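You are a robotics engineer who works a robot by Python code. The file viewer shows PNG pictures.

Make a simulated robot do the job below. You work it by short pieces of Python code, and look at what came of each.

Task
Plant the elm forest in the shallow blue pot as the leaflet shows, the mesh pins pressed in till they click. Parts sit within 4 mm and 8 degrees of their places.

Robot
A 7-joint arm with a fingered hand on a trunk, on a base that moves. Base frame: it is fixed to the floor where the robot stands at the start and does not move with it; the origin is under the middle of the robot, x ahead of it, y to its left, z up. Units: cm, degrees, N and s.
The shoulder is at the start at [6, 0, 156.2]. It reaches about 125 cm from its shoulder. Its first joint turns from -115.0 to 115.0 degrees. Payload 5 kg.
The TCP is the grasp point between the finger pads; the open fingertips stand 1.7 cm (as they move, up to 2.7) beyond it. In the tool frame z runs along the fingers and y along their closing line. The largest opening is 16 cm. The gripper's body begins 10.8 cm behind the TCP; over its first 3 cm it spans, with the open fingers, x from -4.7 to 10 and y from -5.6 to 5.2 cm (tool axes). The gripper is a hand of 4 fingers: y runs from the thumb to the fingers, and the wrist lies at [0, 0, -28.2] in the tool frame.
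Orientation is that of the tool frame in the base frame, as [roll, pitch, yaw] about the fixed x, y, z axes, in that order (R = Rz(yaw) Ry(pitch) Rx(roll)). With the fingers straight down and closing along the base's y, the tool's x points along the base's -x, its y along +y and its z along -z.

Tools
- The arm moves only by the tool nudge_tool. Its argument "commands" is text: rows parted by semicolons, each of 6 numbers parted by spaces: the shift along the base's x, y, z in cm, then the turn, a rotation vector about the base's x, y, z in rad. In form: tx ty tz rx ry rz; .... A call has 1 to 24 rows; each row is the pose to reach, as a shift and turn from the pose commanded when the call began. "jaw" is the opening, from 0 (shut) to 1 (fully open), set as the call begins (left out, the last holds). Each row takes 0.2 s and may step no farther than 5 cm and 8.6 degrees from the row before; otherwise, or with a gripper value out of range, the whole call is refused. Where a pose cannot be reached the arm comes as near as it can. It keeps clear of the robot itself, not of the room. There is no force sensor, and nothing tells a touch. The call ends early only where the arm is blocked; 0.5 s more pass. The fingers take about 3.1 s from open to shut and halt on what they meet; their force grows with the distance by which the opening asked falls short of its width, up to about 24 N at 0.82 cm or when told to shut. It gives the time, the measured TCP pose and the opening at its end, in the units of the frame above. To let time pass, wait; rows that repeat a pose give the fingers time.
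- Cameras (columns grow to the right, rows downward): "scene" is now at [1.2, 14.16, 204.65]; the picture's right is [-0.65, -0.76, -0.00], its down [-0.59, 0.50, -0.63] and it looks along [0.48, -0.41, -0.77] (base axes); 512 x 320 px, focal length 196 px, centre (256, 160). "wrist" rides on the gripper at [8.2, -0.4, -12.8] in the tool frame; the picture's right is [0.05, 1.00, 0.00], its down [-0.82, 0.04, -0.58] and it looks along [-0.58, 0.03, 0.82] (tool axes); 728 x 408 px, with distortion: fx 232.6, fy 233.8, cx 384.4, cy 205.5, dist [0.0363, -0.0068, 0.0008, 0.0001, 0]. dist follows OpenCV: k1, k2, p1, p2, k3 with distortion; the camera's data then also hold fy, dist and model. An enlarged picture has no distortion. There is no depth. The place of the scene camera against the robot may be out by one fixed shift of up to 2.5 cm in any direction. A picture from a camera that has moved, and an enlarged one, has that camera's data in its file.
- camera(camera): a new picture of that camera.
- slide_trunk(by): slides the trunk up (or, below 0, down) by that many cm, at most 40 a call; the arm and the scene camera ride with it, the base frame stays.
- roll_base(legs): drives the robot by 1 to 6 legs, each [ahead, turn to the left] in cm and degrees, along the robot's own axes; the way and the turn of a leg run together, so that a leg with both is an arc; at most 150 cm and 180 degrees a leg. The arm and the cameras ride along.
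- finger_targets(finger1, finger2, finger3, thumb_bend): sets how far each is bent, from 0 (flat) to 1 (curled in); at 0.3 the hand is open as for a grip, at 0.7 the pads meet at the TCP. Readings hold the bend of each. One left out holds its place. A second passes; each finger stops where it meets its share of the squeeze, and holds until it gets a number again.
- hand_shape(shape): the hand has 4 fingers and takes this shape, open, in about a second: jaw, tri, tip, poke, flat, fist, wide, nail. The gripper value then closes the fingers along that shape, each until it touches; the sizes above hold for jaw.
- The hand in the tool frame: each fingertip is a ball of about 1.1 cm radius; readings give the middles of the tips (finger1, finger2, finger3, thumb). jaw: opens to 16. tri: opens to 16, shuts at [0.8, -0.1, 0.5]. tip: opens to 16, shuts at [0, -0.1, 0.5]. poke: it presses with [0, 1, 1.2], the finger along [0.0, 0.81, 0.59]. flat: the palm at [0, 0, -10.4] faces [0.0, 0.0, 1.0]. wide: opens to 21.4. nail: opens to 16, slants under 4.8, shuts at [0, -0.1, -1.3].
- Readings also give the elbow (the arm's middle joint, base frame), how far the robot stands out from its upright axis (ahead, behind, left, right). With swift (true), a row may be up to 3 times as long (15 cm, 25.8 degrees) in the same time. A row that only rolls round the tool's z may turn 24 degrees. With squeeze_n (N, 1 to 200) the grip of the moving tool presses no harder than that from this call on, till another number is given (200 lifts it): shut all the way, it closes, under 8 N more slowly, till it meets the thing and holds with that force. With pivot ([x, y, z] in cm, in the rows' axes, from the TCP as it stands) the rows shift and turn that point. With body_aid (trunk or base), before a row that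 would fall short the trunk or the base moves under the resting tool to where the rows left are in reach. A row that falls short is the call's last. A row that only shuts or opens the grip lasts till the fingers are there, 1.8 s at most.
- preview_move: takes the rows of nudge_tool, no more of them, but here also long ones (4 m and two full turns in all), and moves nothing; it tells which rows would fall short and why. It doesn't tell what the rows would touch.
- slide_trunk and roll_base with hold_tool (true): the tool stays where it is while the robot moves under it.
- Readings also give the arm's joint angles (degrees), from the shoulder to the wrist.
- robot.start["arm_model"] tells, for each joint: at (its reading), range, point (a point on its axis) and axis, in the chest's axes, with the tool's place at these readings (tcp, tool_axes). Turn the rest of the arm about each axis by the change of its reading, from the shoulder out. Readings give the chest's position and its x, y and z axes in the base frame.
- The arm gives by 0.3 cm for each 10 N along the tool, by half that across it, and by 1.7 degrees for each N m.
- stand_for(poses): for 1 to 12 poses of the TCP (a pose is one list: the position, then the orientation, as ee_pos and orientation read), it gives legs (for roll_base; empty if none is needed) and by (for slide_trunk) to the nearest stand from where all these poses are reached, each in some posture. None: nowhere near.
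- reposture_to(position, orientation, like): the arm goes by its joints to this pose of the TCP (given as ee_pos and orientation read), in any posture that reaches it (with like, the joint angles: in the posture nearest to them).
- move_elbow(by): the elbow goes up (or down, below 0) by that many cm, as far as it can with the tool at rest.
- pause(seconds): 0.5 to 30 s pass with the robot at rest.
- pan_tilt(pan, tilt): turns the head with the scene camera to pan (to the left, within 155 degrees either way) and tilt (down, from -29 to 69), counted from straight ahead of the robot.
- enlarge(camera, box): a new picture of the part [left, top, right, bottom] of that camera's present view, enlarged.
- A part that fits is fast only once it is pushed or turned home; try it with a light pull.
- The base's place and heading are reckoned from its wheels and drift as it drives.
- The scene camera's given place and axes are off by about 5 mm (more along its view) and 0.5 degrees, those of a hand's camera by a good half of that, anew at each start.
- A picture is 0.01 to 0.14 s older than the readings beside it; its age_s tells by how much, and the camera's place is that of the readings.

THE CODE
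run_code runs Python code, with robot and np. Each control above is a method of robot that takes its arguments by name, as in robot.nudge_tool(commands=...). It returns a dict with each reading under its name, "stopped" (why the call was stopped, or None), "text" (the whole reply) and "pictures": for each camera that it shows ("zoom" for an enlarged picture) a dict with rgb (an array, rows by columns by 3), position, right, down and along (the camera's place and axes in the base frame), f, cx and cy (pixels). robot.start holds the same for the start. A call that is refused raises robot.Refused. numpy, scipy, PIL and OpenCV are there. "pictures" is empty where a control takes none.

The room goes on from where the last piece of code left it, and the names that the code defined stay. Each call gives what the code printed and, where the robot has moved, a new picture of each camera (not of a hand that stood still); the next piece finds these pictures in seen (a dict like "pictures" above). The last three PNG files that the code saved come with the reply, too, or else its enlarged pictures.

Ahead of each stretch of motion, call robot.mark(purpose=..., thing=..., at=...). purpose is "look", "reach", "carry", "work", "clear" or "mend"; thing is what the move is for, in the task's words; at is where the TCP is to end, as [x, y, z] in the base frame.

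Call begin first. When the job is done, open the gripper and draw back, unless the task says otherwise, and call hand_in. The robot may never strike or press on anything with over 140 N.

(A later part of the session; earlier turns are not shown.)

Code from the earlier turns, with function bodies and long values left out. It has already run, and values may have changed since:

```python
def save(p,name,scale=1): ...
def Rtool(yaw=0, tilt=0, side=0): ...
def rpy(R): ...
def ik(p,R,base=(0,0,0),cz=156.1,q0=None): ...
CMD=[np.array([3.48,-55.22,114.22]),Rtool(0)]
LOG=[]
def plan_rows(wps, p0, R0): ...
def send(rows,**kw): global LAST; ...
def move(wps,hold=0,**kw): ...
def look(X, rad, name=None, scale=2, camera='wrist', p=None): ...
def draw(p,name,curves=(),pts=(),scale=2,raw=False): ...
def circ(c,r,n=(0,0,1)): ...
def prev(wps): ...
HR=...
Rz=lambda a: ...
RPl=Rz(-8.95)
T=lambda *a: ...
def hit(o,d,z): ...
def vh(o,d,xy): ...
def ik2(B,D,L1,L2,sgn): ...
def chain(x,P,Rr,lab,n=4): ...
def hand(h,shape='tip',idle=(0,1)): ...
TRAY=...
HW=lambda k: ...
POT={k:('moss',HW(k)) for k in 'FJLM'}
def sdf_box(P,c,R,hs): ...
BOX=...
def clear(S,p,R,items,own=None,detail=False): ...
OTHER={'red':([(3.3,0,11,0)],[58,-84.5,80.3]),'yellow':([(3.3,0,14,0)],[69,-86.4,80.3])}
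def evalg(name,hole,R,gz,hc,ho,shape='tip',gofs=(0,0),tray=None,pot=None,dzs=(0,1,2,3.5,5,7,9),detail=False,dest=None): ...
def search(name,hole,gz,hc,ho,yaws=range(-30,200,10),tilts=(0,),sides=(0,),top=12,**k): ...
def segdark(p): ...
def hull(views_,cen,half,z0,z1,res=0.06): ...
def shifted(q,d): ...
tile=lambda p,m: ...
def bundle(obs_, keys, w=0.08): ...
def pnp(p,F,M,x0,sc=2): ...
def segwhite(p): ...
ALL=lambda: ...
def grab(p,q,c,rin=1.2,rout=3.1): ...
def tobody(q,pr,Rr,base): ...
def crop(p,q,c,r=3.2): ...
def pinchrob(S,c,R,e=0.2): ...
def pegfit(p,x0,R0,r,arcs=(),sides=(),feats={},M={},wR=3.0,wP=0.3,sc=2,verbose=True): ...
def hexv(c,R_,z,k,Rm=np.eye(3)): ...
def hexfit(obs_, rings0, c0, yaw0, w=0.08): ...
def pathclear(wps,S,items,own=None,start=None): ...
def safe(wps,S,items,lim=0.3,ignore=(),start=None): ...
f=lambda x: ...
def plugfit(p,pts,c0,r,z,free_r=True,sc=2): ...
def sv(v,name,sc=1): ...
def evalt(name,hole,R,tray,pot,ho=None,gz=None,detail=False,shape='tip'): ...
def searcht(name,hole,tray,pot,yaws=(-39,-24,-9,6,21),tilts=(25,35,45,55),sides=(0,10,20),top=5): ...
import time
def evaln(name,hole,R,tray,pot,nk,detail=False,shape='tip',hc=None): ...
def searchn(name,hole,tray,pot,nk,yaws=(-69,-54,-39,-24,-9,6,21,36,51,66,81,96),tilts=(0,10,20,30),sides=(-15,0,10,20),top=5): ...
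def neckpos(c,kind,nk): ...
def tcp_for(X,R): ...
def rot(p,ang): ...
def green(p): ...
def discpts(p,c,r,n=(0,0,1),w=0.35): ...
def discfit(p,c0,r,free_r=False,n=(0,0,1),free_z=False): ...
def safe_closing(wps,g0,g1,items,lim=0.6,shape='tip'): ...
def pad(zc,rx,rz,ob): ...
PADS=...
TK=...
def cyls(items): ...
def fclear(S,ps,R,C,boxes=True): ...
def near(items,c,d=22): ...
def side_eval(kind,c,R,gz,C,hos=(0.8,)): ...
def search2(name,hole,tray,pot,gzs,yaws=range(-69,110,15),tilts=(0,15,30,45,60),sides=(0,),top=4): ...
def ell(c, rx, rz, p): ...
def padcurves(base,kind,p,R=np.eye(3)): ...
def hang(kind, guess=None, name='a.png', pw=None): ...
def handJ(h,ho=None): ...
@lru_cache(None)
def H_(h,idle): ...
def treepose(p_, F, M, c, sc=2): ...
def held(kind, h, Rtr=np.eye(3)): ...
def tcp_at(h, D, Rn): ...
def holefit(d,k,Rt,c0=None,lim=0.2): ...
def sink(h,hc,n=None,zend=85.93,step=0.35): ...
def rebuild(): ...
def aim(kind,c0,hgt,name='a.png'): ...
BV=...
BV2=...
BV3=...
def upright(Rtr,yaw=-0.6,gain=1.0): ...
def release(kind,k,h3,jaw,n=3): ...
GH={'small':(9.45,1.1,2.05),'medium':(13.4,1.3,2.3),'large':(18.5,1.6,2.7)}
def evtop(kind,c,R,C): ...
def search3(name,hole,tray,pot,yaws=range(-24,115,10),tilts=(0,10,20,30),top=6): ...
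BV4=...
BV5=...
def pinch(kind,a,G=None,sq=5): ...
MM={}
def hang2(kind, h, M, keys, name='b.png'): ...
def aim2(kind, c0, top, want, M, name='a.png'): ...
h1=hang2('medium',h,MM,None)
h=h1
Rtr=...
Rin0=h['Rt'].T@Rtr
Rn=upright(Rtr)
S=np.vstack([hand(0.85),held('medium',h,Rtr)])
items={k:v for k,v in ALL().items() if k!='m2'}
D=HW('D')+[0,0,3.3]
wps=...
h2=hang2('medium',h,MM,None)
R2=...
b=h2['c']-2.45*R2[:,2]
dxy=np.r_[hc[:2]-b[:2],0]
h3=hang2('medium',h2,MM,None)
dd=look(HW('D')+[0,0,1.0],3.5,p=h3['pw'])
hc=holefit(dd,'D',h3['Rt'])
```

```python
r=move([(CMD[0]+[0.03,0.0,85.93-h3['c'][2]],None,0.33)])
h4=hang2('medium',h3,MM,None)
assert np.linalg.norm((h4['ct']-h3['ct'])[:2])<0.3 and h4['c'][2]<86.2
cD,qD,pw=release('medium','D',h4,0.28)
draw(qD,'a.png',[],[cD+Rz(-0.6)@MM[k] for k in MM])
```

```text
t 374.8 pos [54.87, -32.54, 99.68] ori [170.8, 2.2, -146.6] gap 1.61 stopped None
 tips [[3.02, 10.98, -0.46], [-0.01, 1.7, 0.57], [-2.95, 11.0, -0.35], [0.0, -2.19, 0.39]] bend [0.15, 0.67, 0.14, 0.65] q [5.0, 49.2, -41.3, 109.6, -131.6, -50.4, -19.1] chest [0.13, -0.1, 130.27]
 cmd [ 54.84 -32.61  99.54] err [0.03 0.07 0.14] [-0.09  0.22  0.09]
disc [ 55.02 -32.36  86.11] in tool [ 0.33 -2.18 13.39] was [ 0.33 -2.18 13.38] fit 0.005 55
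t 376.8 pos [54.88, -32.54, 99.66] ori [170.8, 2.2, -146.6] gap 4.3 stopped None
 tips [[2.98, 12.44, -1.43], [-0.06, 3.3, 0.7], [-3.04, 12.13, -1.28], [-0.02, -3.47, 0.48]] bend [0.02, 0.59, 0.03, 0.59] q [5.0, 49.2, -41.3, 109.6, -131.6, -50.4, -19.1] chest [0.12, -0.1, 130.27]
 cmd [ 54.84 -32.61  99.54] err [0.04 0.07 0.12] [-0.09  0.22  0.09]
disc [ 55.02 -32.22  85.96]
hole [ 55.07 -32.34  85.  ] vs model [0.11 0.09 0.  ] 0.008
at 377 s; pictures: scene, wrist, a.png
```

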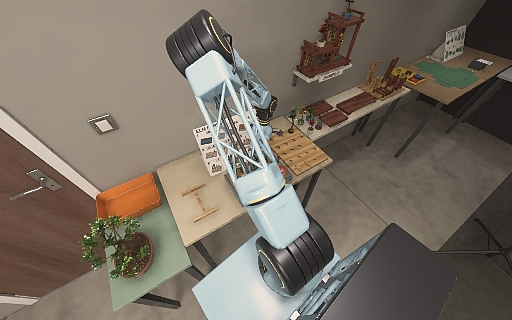

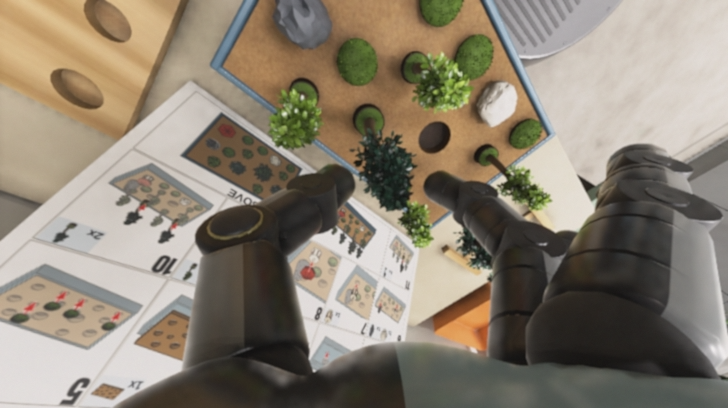

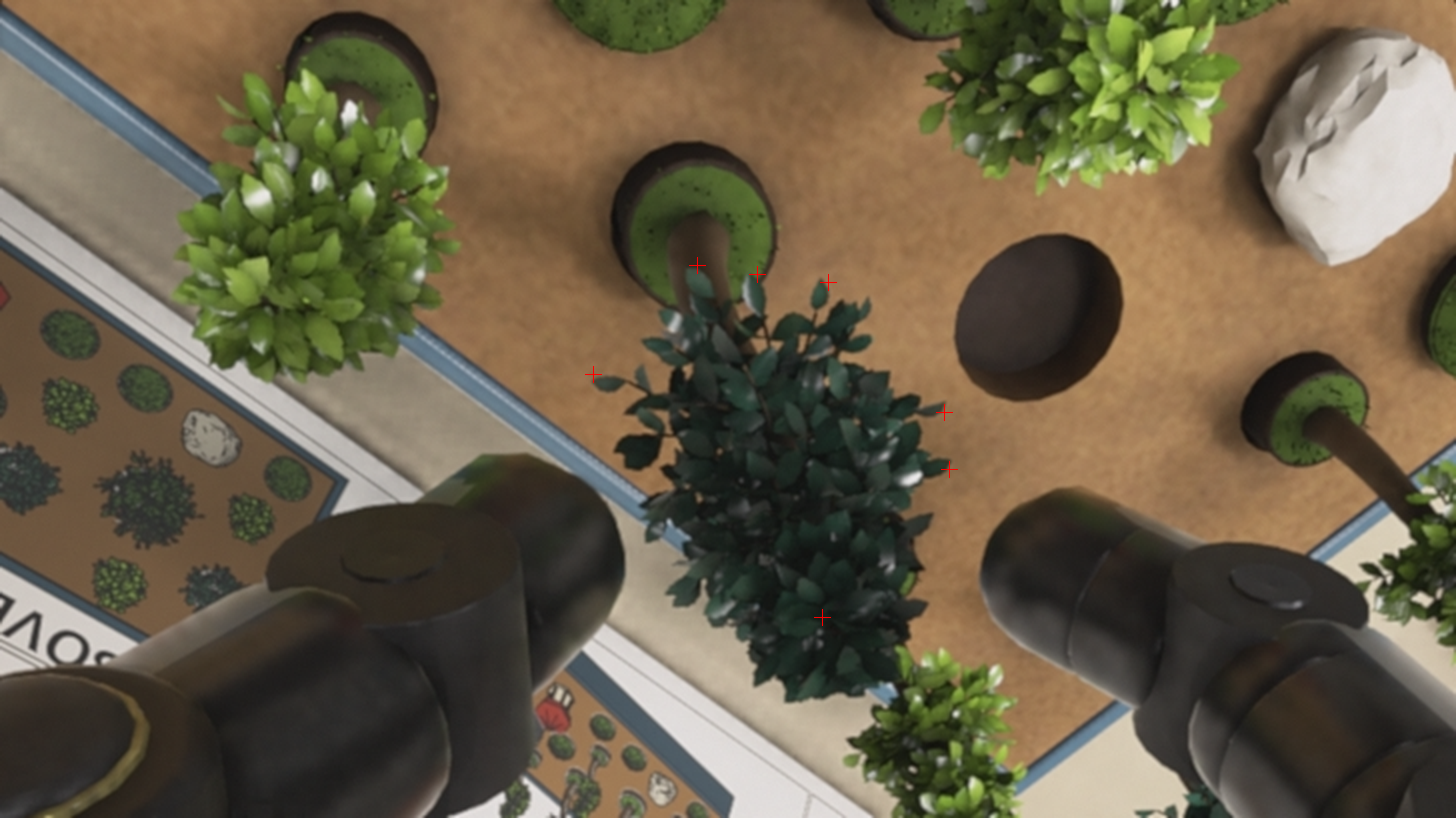

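```python
treepose(qD,{'M1':(593,381),'M2':(689,268),'M3':(750,273),'M4':(822,280),'M5':(943,404),'M6':(949,461)},MM,cD)
POT['D']=('medium',HW('D')-[0,0,0.6]);del TRAY['m2']
PADS['large']=[(13.25,3.15,1.4,0.6),(16.95,2.65,1.15,0.85),(20.6,1.6,1.0,0.0)];rebuild()
from scipy.optimize import minimize
dE=HW('E')-[0,0,0.6];CE=cyls({k:v for k,v in POT.items()});Cown=cyls({'o':('large',dE)})[-9:]
def handmode(h,mode,closed):
    if mode=='tip': return hand(h,'tip',(0,1) if closed else (0,))
    if mode=='jaw': return handJ(h)
    if mode=='mid': return handJ(h,3.2)
HC={(m,c_):handmode(0.55 if c_ else 1.15,m,c_) for m in ('tip','jaw','mid') for c_ in (0,1)}
def trunk_score(x,mode,det=False):
    y,t,s,gz=x;R=Rtool(y,t,s);z,o,rr=TK['large'];g=dE+np.r_[np.interp(gz,z,o)*RPl[:2,1],gz]-R@[0,-0.12,0.5]
    a_=fclear(HC[mode,1],g+np.outer([0,1.25,2.5],[0,0,1]),R,CE);own=fclear(HC[mode,1],g,R,Cown,False)
    hdir=-R[:,2].copy() if abs(t)>20 else R[:,0].copy();hdir[2]=0;hdir/=np.linalg.norm(hdir);best=(-9,0)
    for el in (0,20,40):
        u=hdir*np.cos(np.radians(el))+np.array([0,0,np.sin(np.radians(el))])
        m=fclear(HC[mode,0],g+np.outer([0,1.5,3,5],u),R,np.vstack([CE,Cown]))
        best=max(best,(m,el))
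    pen=max(0,gz-9.8)+max(0,4-gz)+max(0,abs(s)-22)*0.2
    return (round(a_,2),round(own,2),round(best[0],2),best[1]) if det else min(a_,own+0.2,best[0])-pen
rng=np.random.default_rng(0);t0=time.time()
for mode in ('tip','jaw','mid'):
    X=np.c_[rng.uniform(-100,260,900),rng.uniform(-70,75,900),rng.uniform(-20,20,900),rng.uniform(4.5,9.8,900)]
    sc_=np.array([trunk_score(x,mode) for x in X]);res=[]
    for i in np.argsort(-sc_)[:4]:
        s=minimize(lambda x:-trunk_score(x,mode),X[i],method='Nelder-Mead',options=dict(maxfev=110,initial_simplex=X[i]+np.vstack([np.zeros(4),np.diag([8,8,6,0.7])])));res.append((round(-s.fun,2),s.x.round(1).tolist(),trunk_score(s.x,mode,True)))
    print(mode);[print('  ',r_) for r_ in sorted(res,reverse=True)]
print(time.time()-t0)
```

```text
tree rpy [ 0. -0.  2.] axis [-0.001 -0.001  1.   ] res 0.34 dd 0.04
tip
   (np.float64(0.19), [51.8, 36.6, -20.9, 8.8], (0.19, -0.01, 0.19, 20))
   (np.float64(0.1), [14.3, 37.2, -2.6, 9.5], (0.1, -0.1, 0.22, 20))
   (np.float64(0.05), [147.2, -32.6, 10.1, 8.5], (0.08, 0.04, 0.05, 40))
   (np.float64(-0.11), [153.6, -30.0, 1.6, 7.8], (-0.09, -0.25, -0.11, 40))
jaw
   (np.float64(0.53), [41.6, 33.6, -21.8, 6.8], (0.76, 0.96, 0.53, 40))
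   (np.float64(0.06), [116.7, -40.6, -9.8, 6.7], (0.26, 0.2, 0.06, 40))
   (np.float64(0.01), [135.8, -31.8, -1.3, 7.1], (0.7, 0.06, 0.01, 40))
   (np.float64(-0.24), [-73.3, 72.1, 10.2, 6.5], (-0.24, 0.46, -0.2, 20))
mid
   (np.float64(0.34), [51.0, 51.6, -21.8, 8.7], (0.34, 0.88, 0.34, 40))
   (np.float64(0.25), [46.6, 50.0, -17.8, 8.5], (0.25, 1.0, 0.25, 40))
   (np.float64(0.12), [17.1, 32.9, -2.8, 9.3], (0.12, -0.06, 0.12, 20))
   (np.float64(-0.03), [154.8, -29.5, 10.5, 8.7], (0.19, -0.08, -0.03, 40))
35.267287492752075
at 377 s; pictures: none, as the robot has not moved
```

```python
import inspect
print(CMD[0], rpy(CMD[1]))
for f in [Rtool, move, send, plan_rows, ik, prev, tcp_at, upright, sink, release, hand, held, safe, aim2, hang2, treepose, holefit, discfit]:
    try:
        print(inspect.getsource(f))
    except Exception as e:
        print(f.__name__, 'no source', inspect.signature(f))
print(TRAY, HW('E'))
print(PADS)
```

```text
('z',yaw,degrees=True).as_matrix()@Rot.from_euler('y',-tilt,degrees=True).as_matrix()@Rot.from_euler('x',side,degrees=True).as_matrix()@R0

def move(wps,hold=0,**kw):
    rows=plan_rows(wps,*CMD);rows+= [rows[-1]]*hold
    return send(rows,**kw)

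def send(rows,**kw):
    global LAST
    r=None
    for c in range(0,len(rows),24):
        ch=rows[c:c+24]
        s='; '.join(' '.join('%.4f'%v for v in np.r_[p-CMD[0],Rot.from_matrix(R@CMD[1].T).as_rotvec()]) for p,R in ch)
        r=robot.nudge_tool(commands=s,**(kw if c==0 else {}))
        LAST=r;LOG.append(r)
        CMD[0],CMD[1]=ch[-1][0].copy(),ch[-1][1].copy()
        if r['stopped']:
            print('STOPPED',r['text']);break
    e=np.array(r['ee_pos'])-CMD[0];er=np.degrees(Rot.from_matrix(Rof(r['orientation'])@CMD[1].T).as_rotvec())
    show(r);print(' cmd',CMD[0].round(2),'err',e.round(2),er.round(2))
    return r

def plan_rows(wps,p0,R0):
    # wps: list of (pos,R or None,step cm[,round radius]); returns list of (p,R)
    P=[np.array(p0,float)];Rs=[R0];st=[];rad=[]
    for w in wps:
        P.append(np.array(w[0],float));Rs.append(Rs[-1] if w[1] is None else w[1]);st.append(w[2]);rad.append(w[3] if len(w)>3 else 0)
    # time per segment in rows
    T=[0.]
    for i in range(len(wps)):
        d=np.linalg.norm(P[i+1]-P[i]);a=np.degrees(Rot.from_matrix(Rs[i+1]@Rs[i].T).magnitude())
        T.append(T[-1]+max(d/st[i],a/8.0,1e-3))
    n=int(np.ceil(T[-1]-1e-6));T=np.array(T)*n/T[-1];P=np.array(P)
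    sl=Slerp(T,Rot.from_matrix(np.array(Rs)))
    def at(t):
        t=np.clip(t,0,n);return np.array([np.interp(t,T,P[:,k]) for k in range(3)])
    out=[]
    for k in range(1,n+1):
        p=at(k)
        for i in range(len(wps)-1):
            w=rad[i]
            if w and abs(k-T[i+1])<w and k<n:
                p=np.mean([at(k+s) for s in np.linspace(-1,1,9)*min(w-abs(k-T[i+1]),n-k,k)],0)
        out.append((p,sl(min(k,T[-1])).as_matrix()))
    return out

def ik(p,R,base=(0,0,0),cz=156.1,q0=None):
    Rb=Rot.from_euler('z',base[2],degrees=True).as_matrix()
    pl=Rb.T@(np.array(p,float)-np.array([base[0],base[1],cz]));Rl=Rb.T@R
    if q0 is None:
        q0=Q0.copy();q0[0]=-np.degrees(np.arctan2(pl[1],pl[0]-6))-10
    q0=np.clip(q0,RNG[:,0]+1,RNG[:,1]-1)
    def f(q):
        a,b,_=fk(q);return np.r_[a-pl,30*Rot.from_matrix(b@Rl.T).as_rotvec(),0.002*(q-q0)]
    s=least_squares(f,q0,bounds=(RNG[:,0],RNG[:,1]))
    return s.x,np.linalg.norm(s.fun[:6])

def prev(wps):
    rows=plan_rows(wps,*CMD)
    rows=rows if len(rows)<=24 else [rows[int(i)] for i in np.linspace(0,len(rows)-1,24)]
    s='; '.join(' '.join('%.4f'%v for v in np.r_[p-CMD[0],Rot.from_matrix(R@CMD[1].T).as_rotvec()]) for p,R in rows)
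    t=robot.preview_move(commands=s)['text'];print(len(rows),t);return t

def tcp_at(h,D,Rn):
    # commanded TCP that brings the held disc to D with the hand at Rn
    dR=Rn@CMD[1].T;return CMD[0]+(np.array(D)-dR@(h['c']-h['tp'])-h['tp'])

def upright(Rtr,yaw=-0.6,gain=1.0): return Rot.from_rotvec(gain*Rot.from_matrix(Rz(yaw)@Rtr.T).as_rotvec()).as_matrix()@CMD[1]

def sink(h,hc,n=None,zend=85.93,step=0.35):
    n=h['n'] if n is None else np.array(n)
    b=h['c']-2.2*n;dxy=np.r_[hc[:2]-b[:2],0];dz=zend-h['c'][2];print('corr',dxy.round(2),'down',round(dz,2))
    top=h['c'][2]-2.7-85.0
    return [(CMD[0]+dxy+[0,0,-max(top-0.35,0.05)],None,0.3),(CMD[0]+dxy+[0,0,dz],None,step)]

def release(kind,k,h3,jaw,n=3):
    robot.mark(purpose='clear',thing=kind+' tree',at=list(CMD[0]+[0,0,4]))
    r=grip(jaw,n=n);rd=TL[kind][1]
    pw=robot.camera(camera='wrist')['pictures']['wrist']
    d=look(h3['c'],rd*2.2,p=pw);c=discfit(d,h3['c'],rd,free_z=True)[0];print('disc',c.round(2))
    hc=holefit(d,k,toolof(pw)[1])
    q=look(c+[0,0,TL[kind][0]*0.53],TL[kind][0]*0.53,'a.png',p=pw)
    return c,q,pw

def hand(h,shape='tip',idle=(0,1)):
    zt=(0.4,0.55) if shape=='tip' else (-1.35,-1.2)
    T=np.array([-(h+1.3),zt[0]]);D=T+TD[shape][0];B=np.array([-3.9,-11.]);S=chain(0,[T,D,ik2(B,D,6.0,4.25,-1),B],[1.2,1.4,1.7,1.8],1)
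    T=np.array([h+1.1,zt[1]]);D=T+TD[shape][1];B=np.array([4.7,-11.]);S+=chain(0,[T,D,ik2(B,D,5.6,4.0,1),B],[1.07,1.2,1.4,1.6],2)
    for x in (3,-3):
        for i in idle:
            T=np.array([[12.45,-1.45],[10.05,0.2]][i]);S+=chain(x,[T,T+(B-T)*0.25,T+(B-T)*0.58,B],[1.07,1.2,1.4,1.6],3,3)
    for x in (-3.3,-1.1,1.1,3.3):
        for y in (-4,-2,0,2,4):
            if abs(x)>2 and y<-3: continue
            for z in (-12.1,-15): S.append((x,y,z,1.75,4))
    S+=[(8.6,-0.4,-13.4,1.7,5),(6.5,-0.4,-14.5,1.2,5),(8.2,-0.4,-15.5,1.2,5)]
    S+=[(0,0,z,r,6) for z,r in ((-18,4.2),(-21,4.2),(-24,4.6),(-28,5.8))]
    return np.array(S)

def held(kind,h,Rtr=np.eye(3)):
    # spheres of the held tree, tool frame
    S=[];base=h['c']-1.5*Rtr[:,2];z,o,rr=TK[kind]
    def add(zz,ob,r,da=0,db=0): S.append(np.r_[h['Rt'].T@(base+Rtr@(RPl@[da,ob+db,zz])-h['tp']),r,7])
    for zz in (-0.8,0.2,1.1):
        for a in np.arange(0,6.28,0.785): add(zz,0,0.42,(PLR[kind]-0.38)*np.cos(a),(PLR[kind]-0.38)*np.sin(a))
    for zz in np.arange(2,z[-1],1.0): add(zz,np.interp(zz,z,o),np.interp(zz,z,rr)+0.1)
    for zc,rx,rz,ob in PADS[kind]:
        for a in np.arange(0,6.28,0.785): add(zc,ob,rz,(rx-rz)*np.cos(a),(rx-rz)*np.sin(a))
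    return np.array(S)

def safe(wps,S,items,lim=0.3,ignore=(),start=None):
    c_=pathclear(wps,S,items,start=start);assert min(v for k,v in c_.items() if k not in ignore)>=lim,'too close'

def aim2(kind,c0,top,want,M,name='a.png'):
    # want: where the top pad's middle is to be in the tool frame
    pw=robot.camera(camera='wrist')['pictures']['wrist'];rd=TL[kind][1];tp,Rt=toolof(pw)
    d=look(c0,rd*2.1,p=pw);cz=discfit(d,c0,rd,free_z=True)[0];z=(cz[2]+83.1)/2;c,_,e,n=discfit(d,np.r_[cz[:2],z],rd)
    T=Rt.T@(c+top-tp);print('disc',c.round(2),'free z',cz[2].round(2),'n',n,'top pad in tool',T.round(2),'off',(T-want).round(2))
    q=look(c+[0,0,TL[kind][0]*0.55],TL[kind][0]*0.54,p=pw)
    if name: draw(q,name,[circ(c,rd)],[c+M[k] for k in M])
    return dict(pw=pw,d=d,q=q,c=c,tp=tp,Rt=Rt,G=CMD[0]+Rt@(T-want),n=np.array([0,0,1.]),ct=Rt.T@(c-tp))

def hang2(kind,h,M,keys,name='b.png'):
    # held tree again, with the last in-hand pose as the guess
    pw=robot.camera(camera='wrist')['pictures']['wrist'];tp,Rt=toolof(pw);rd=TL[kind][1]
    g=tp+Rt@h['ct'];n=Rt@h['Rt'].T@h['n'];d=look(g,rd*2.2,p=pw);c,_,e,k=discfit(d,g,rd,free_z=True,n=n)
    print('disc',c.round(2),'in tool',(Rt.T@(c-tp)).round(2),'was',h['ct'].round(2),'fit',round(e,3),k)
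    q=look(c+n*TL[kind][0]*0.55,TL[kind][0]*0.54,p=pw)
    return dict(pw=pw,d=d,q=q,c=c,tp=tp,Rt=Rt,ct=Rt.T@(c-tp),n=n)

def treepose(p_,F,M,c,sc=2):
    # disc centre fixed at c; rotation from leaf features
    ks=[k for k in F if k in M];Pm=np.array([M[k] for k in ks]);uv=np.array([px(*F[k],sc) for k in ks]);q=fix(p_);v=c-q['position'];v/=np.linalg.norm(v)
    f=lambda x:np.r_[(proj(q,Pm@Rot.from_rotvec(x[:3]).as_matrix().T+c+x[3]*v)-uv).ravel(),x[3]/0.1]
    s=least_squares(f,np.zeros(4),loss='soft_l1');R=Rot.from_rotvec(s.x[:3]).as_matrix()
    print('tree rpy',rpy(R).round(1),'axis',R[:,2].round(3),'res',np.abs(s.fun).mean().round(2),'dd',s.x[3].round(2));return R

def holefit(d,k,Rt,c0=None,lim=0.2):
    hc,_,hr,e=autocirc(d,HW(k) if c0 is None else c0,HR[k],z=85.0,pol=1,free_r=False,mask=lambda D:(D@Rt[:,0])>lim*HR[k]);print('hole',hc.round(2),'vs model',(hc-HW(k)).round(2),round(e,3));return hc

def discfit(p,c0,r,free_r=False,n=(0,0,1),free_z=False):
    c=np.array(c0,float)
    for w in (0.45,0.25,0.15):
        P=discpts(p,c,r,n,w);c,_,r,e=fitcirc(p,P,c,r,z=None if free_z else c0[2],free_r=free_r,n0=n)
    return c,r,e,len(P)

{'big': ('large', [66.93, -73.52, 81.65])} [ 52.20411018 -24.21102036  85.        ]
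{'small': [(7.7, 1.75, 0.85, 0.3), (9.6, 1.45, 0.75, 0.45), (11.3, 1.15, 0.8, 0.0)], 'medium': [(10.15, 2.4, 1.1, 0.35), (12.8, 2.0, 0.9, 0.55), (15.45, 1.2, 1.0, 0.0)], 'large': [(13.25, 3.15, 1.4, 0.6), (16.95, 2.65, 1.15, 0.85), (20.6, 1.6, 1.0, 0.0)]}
at 377 s; pictures: none, as the robot has not moved
```

```python
a=look([66.93,-73.52,93],13,'a.png'); b=look([54,-27,92],18,'b.png')
from PIL import Image
Image.fromarray(robot.camera(camera='scene')['pictures']['scene']['rgb']).resize((1024,640)).save('c.png')
print(BV.keys()); 
for B_ in (BV,BV2,BV3,BV4,BV5):
    print({k:(np.round(v,2) if isinstance(v,(np.ndarray,list,tuple)) else (np.round(v['position'],1), v['rgb'].shape) if isinstance(v,dict) and 'rgb' in v else type(v)) for k,v in B_.items()})
```

```text
dict_keys(['pw', 'disc', 'top', 'mid', 'c'])
{'pw': (array([ 54. , -66.7, 108.8]), (408, 728, 3)), 'disc': (array([ 54. , -66.7, 108.8]), (409, 728, 3)), 'top': (array([ 54. , -66.7, 108.8]), (409, 728, 3)), 'mid': (array([ 54. , -66.7, 108.8]), (409, 728, 3)), 'c': array([ 67.14, -73.55,  83.07])}
{'pw': (array([ 54.1, -66.9, 105.8]), (408, 728, 3)), 'disc': (array([ 54.1, -66.9, 105.8]), (409, 728, 3)), 'mid': (array([ 54.1, -66.9, 105.8]), (409, 728, 3)), 'c': array([ 67.01, -73.65,  82.97])}
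{'pw': (array([ 54.2, -66.9, 109.8]), (408, 728, 3)), 'disc': (array([ 54.2, -66.9, 109.8]), (409, 728, 3)), 'top': (array([ 54.2, -66.9, 109.8]), (409, 728, 3)), 'mid': (array([ 54.2, -66.9, 109.8]), (409, 728, 3)), 'c': array([ 67.  , -73.57,  82.88])}
{'pw': (array([ 49.5, -80.7, 106.8]), (408, 728, 3)), 'disc': (array([ 49.5, -80.7, 106.8]), (409, 728, 3)), 'top': (array([ 49.5, -80.7, 106.8]), (409, 728, 3)), 'mid': (array([ 49.5, -80.7, 106.8]), (409, 728, 3)), 'c': array([ 67.09, -73.51,  83.01])}
{'pw': (array([ 49.8, -80.9, 107.3]), (408, 728, 3)), 'disc': (array([ 49.8, -80.9, 107.3]), (409, 728, 3)), 'top': (array([ 49.8, -80.9, 107.3]), (409, 728, 3)), 'c': array([ 67.07, -73.46,  82.99])}
at 377 s; pictures: a.png, b.png, c.png
```

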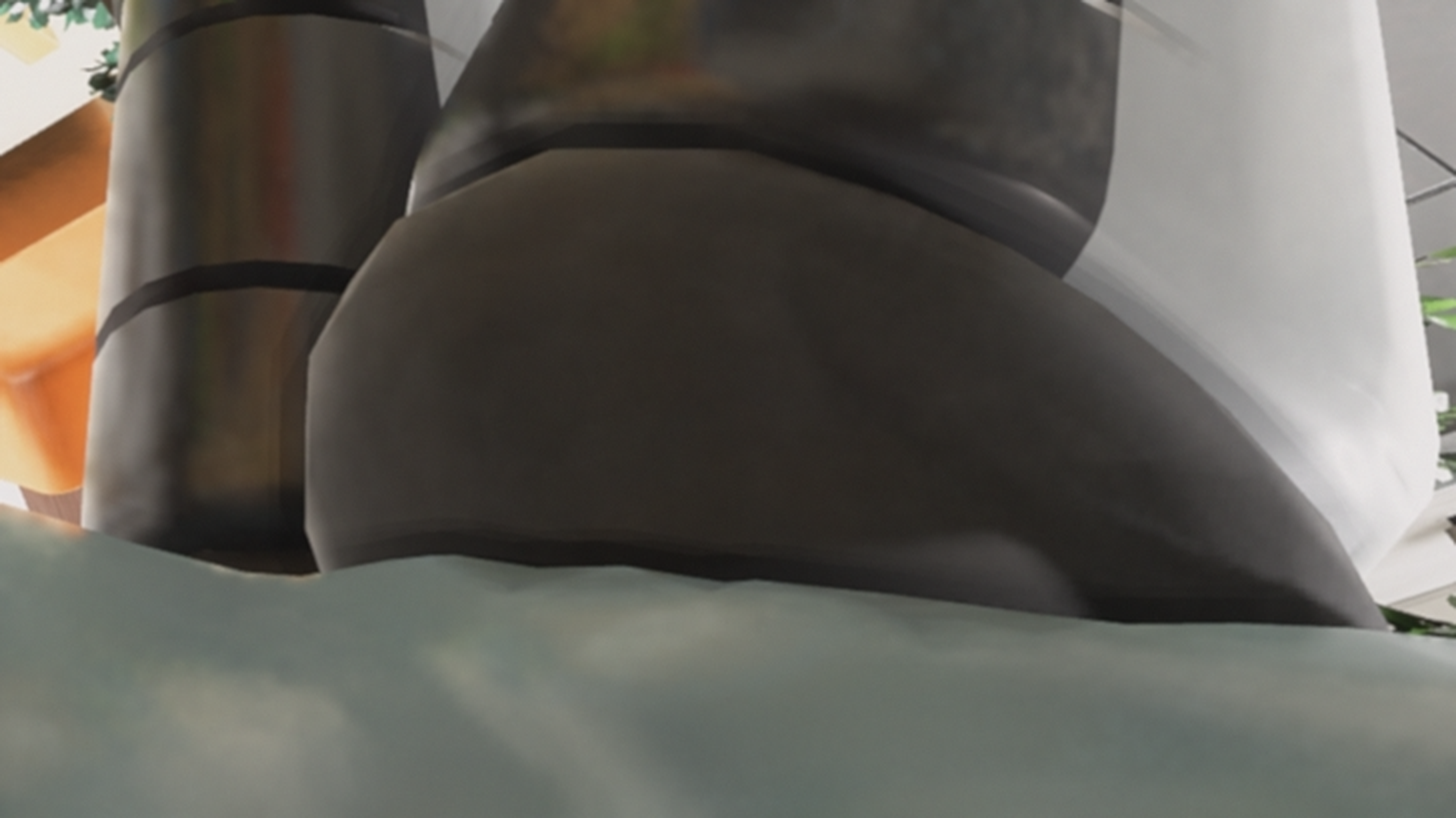

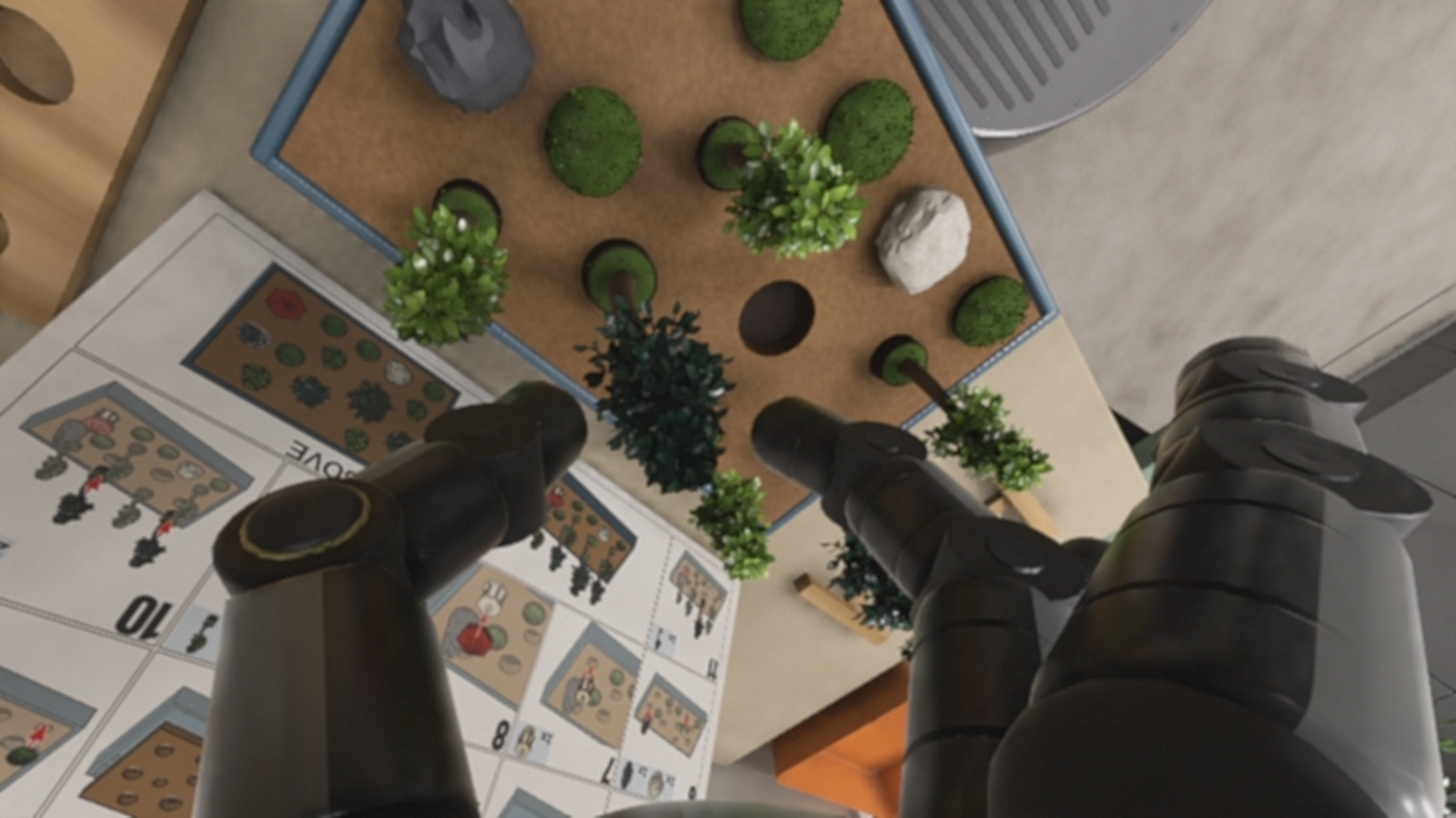

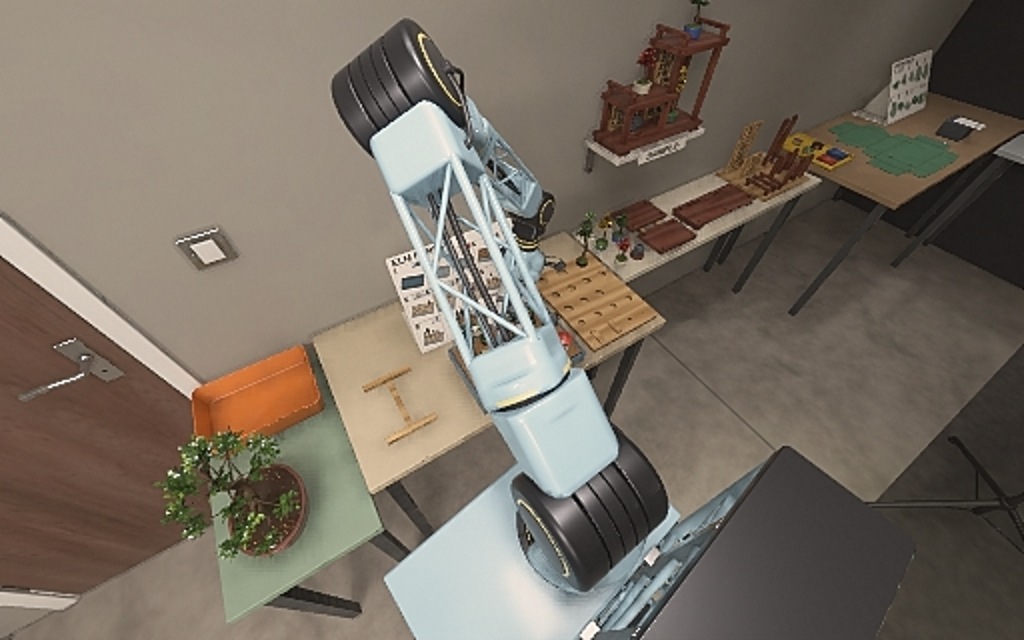

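```python
cB=np.array([67.05,-73.55,83.05]);base=cB-[0,0,1.5]
for nm,B_,k in (('a.png',BV,'top'),('b.png',BV4,'top'),('c.png',BV3,'mid')):
    p=B_[k];draw(p,nm,padcurves(base+np.r_[B_['c'][:2]-cB[:2],0],'large',p)+[circ(B_['c'],1.83)])
print(BOX, OTHER, GH)
```

```text
{'pot': (array([ 50.96, -28.56,  82.6 ]), array([[ 0.98782448,  0.15557248,  0.        ],
       [-0.15557248,  0.98782448, -0.        ],
       [-0.        ,  0.        ,  1.        ]]), array([11. , 17. ,  2.4])), 'tray': (array([ 54.6, -64.3,  81. ]), array([[ 0.98952579,  0.1443562 ,  0.        ],
       [-0.1443562 ,  0.98952579, -0.        ],
       [-0.        ,  0.        ,  1.        ]]), array([19.1 , 13.5 ,  0.65])), 'table': (array([ 64. , -30. ,  78.3]), array([[ 0.98782448,  0.15557248,  0.        ],
       [-0.15557248,  0.98782448, -0.        ],
       [-0.        ,  0.        ,  1.        ]]), array([26.5, 75. ,  2. ])), 'leaf': (array([ 74.52684736, -29.99529888,  93.95377694]), array([[-0.18961997,  0.47374099, -0.86000799],
       [-0.98185756, -0.09149061,  0.16608793],
       [ 0.        ,  0.87589894,  0.48249462]]), array([21.2       , 15.61785781,  0.3       ]))} {'red': ([(3.3, 0, 11, 0)], [58, -84.5, 80.3]), 'yellow': ([(3.3, 0, 14, 0)], [69, -86.4, 80.3])} {'small': (9.45, 1.1, 2.05), 'medium': (13.4, 1.3, 2.3), 'large': (18.5, 1.6, 2.7)}
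at 377 s; pictures: a.png, b.png, c.png
```

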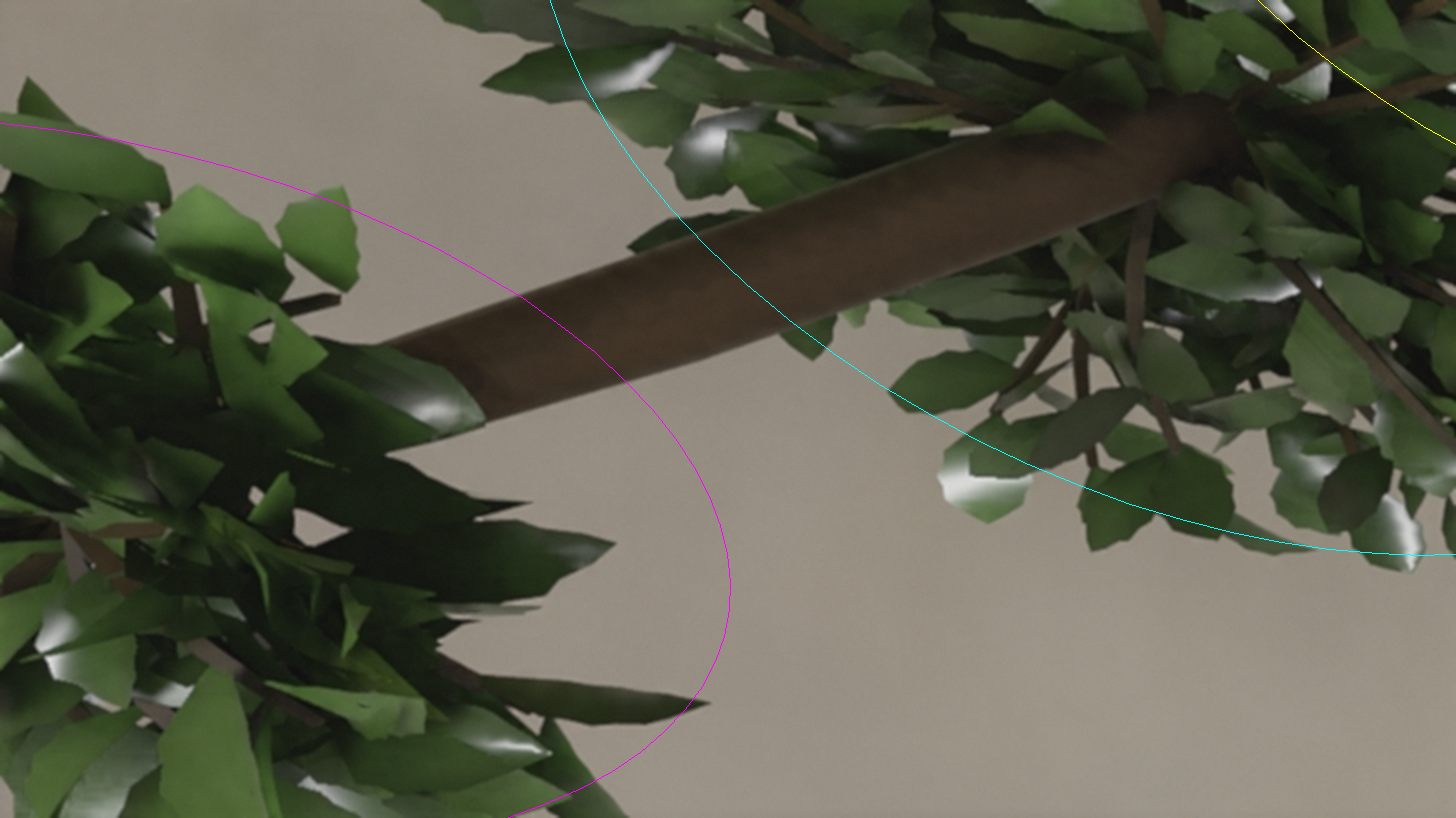

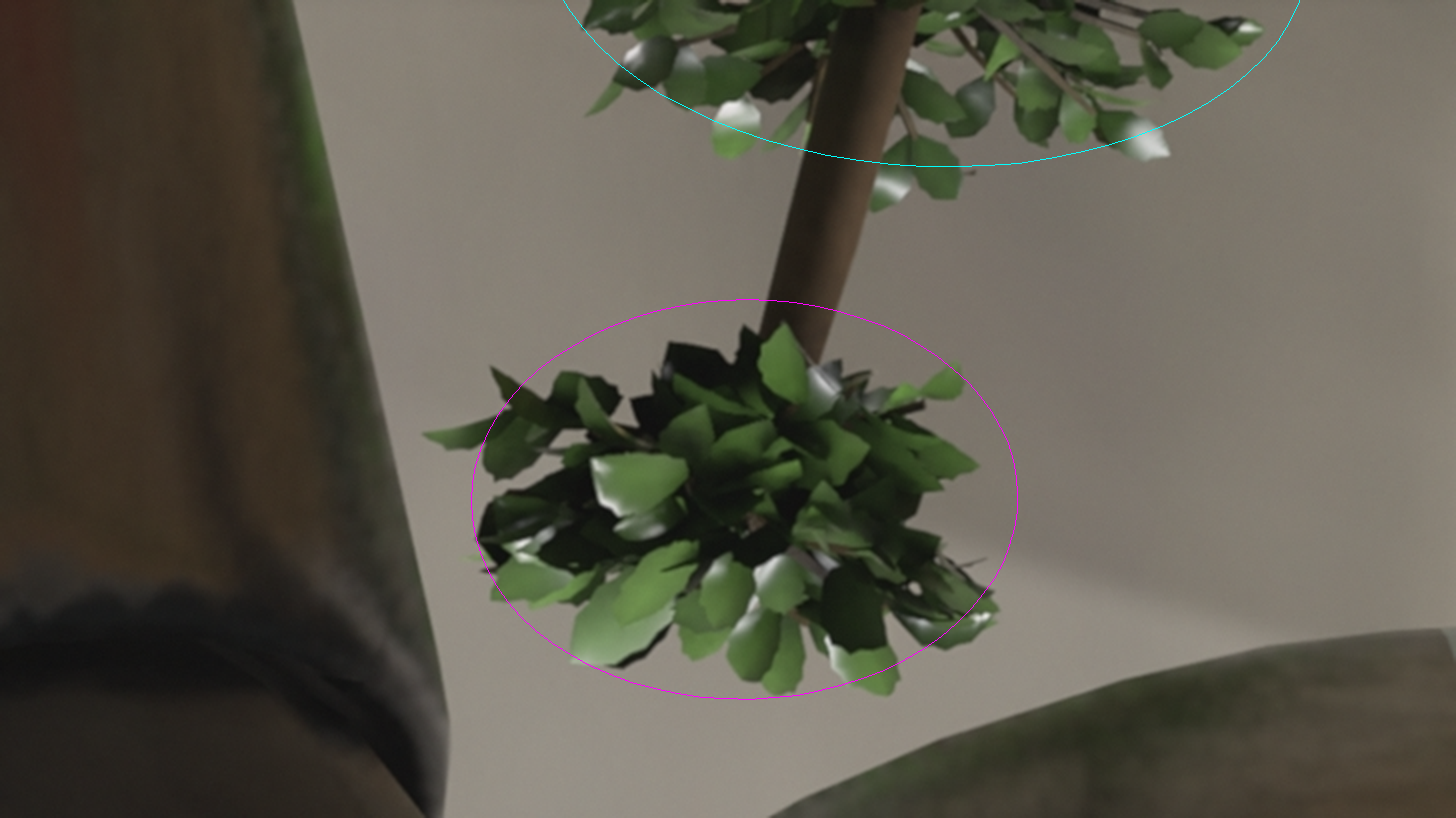

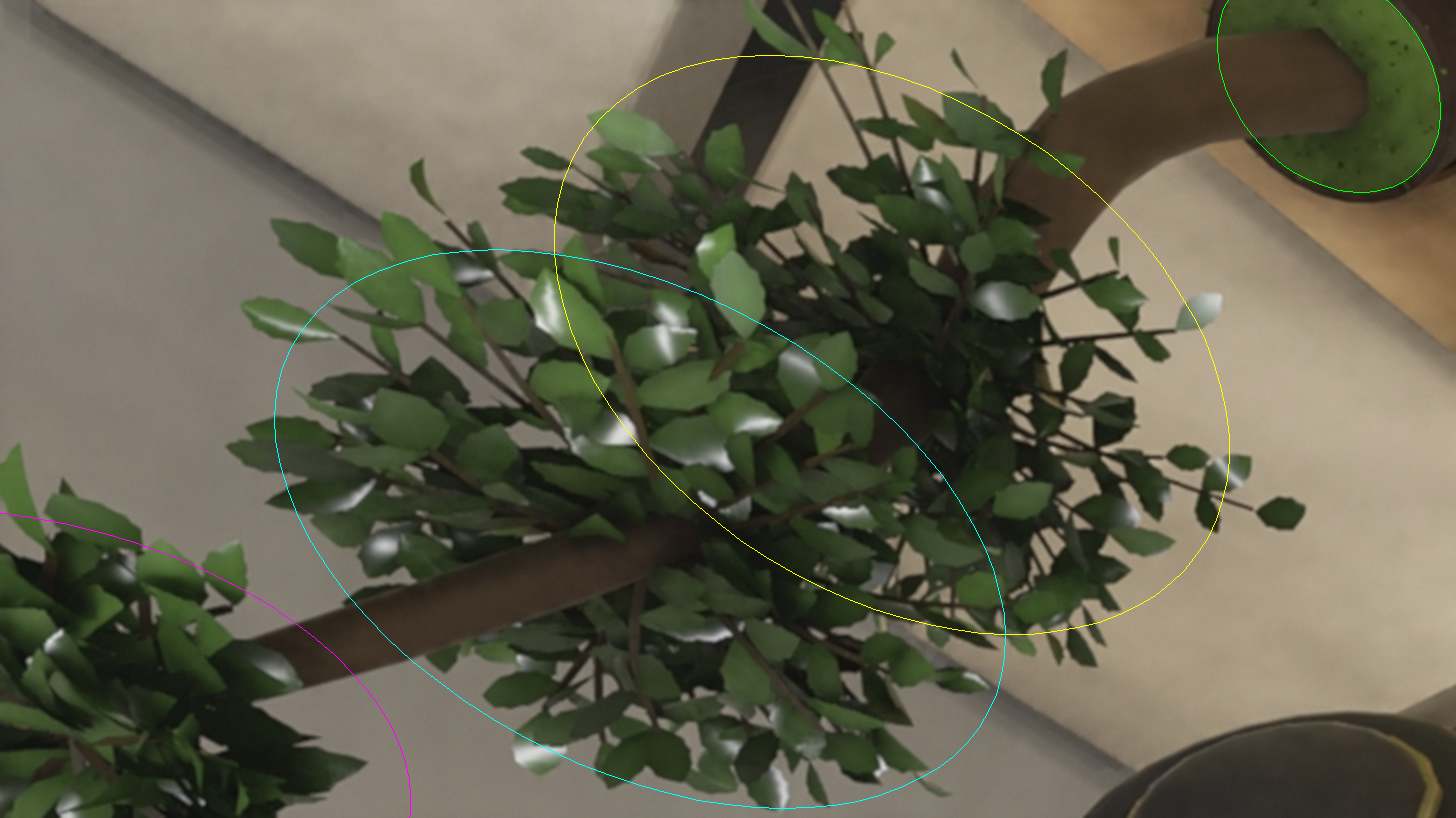

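```python
for i,r in enumerate(LOG):
    if r['time']>255:
        ft=np.array(r['fingertips'])
        print(i,r['time'],r['ee_pos'],r['orientation'],r['finger_gap'],ft[1],ft[3])
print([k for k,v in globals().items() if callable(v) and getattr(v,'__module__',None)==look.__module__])
```

```text
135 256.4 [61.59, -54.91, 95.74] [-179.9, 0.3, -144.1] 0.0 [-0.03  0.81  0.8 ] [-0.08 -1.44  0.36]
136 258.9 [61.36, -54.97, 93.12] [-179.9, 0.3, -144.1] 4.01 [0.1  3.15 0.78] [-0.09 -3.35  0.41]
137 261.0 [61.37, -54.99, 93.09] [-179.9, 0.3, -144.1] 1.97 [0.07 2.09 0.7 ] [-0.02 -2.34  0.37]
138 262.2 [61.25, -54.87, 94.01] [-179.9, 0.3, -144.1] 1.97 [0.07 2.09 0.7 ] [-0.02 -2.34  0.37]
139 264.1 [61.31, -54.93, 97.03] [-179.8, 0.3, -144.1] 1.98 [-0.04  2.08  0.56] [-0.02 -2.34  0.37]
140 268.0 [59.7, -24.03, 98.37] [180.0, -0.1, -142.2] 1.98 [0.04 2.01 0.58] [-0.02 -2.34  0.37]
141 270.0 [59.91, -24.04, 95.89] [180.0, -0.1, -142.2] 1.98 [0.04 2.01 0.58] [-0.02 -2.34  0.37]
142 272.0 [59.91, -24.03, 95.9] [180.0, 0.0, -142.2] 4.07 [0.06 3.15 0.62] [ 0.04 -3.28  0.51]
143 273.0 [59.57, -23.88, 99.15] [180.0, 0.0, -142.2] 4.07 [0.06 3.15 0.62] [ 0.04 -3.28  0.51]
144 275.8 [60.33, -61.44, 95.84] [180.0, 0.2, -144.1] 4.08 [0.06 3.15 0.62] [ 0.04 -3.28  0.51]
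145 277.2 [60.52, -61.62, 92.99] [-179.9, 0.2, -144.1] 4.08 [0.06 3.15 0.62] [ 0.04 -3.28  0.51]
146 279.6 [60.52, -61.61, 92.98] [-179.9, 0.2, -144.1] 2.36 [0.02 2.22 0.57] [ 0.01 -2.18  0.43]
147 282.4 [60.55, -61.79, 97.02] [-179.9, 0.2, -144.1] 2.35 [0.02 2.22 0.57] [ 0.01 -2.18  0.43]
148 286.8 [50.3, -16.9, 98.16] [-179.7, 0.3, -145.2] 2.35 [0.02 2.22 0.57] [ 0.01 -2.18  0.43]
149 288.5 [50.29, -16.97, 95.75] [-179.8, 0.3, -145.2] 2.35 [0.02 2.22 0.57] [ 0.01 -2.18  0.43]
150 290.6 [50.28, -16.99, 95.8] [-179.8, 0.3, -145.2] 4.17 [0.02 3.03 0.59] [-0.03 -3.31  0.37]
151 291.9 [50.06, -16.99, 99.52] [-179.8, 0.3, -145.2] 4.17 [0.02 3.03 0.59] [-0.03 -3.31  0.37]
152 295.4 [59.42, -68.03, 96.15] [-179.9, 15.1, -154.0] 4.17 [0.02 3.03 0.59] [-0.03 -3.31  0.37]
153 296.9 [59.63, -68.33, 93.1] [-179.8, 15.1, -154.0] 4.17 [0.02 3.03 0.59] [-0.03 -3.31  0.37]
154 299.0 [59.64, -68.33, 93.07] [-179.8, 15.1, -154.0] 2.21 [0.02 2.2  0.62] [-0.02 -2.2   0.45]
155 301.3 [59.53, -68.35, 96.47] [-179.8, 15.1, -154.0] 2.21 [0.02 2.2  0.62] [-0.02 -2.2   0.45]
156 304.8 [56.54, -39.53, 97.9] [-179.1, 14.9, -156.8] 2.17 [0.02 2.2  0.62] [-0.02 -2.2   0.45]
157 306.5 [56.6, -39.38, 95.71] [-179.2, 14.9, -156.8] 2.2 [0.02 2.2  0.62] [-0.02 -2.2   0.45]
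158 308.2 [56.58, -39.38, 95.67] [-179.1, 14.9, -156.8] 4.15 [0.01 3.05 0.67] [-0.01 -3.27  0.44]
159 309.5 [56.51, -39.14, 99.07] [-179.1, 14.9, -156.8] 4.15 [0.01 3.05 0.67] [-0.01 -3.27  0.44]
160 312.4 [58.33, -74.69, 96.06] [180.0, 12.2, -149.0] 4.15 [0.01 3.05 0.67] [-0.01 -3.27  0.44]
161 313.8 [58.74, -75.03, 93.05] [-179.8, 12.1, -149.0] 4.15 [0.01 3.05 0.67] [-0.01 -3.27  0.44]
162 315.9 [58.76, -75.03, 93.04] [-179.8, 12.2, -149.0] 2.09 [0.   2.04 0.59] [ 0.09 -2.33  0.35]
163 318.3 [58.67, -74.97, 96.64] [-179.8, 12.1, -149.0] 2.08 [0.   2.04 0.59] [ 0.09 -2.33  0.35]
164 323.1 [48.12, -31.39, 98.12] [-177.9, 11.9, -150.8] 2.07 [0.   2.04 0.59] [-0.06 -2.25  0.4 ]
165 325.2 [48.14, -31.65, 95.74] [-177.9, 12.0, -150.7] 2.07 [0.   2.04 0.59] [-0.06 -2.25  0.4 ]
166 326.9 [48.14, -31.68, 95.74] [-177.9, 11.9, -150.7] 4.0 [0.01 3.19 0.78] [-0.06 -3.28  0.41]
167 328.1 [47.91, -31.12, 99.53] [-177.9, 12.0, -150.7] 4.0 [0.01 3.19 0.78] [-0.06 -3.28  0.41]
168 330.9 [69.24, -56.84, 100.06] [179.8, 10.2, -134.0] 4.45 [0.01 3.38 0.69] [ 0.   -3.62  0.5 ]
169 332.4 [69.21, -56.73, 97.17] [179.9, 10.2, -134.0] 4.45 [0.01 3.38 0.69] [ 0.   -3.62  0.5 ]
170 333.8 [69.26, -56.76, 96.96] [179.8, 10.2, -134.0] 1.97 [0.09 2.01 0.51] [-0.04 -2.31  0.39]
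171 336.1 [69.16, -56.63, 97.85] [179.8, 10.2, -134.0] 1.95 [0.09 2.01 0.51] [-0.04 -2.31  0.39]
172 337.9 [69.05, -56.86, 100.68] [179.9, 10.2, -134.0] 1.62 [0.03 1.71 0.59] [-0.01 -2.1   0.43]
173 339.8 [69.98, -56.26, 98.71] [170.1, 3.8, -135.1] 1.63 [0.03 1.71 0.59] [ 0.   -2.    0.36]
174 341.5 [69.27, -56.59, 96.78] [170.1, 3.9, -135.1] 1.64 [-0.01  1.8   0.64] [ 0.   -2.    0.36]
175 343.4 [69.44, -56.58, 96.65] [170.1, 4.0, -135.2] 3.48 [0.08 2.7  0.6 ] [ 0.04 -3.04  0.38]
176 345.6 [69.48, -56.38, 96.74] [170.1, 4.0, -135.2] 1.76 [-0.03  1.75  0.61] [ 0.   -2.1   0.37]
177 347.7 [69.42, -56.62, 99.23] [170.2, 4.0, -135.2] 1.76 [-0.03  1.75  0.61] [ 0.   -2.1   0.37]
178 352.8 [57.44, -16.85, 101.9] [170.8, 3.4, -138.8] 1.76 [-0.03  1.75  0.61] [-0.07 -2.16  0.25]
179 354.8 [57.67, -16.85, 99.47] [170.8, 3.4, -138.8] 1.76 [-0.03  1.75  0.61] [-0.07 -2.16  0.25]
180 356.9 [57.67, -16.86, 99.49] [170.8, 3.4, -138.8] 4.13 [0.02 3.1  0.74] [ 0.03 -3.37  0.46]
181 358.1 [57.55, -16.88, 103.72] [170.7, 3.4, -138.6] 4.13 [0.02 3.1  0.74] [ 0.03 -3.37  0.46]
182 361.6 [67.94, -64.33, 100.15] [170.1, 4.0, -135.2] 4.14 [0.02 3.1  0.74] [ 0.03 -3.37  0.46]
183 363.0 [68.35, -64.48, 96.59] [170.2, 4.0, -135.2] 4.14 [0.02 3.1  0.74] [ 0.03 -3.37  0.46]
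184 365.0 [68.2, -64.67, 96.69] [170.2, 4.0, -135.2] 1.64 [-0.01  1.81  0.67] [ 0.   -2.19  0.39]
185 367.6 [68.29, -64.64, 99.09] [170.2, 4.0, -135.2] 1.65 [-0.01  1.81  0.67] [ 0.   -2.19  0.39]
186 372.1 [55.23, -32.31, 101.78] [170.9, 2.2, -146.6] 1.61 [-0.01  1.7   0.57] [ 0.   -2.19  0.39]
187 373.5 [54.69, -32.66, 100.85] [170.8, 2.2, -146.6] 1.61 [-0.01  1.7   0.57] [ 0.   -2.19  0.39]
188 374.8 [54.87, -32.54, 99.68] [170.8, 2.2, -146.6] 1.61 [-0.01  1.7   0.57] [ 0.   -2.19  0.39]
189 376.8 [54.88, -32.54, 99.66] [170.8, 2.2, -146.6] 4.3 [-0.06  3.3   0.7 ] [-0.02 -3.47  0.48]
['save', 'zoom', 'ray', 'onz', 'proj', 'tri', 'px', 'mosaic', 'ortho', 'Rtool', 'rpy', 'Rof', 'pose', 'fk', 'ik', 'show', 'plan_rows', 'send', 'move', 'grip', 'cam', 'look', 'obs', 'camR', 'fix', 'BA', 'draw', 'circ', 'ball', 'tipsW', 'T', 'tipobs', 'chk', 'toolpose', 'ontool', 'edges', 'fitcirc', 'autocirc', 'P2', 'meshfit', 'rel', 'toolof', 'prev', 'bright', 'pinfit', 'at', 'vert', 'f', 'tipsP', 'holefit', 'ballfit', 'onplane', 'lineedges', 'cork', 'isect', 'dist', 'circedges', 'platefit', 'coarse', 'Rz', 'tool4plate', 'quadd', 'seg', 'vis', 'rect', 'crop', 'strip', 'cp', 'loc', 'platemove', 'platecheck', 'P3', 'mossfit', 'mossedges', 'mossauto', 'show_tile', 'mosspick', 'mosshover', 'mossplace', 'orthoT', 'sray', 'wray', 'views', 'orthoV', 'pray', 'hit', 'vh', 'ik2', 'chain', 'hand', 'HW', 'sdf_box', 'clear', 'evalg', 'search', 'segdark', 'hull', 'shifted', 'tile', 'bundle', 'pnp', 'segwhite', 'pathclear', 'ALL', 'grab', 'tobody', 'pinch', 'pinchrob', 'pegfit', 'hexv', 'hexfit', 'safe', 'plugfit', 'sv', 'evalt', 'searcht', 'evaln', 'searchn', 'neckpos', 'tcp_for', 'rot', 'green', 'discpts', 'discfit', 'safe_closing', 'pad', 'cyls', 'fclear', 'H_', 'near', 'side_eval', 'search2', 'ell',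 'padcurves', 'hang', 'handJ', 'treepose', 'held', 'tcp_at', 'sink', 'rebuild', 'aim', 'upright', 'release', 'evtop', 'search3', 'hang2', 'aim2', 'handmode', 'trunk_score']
at 377 s; pictures: none, as the robot has not moved
```

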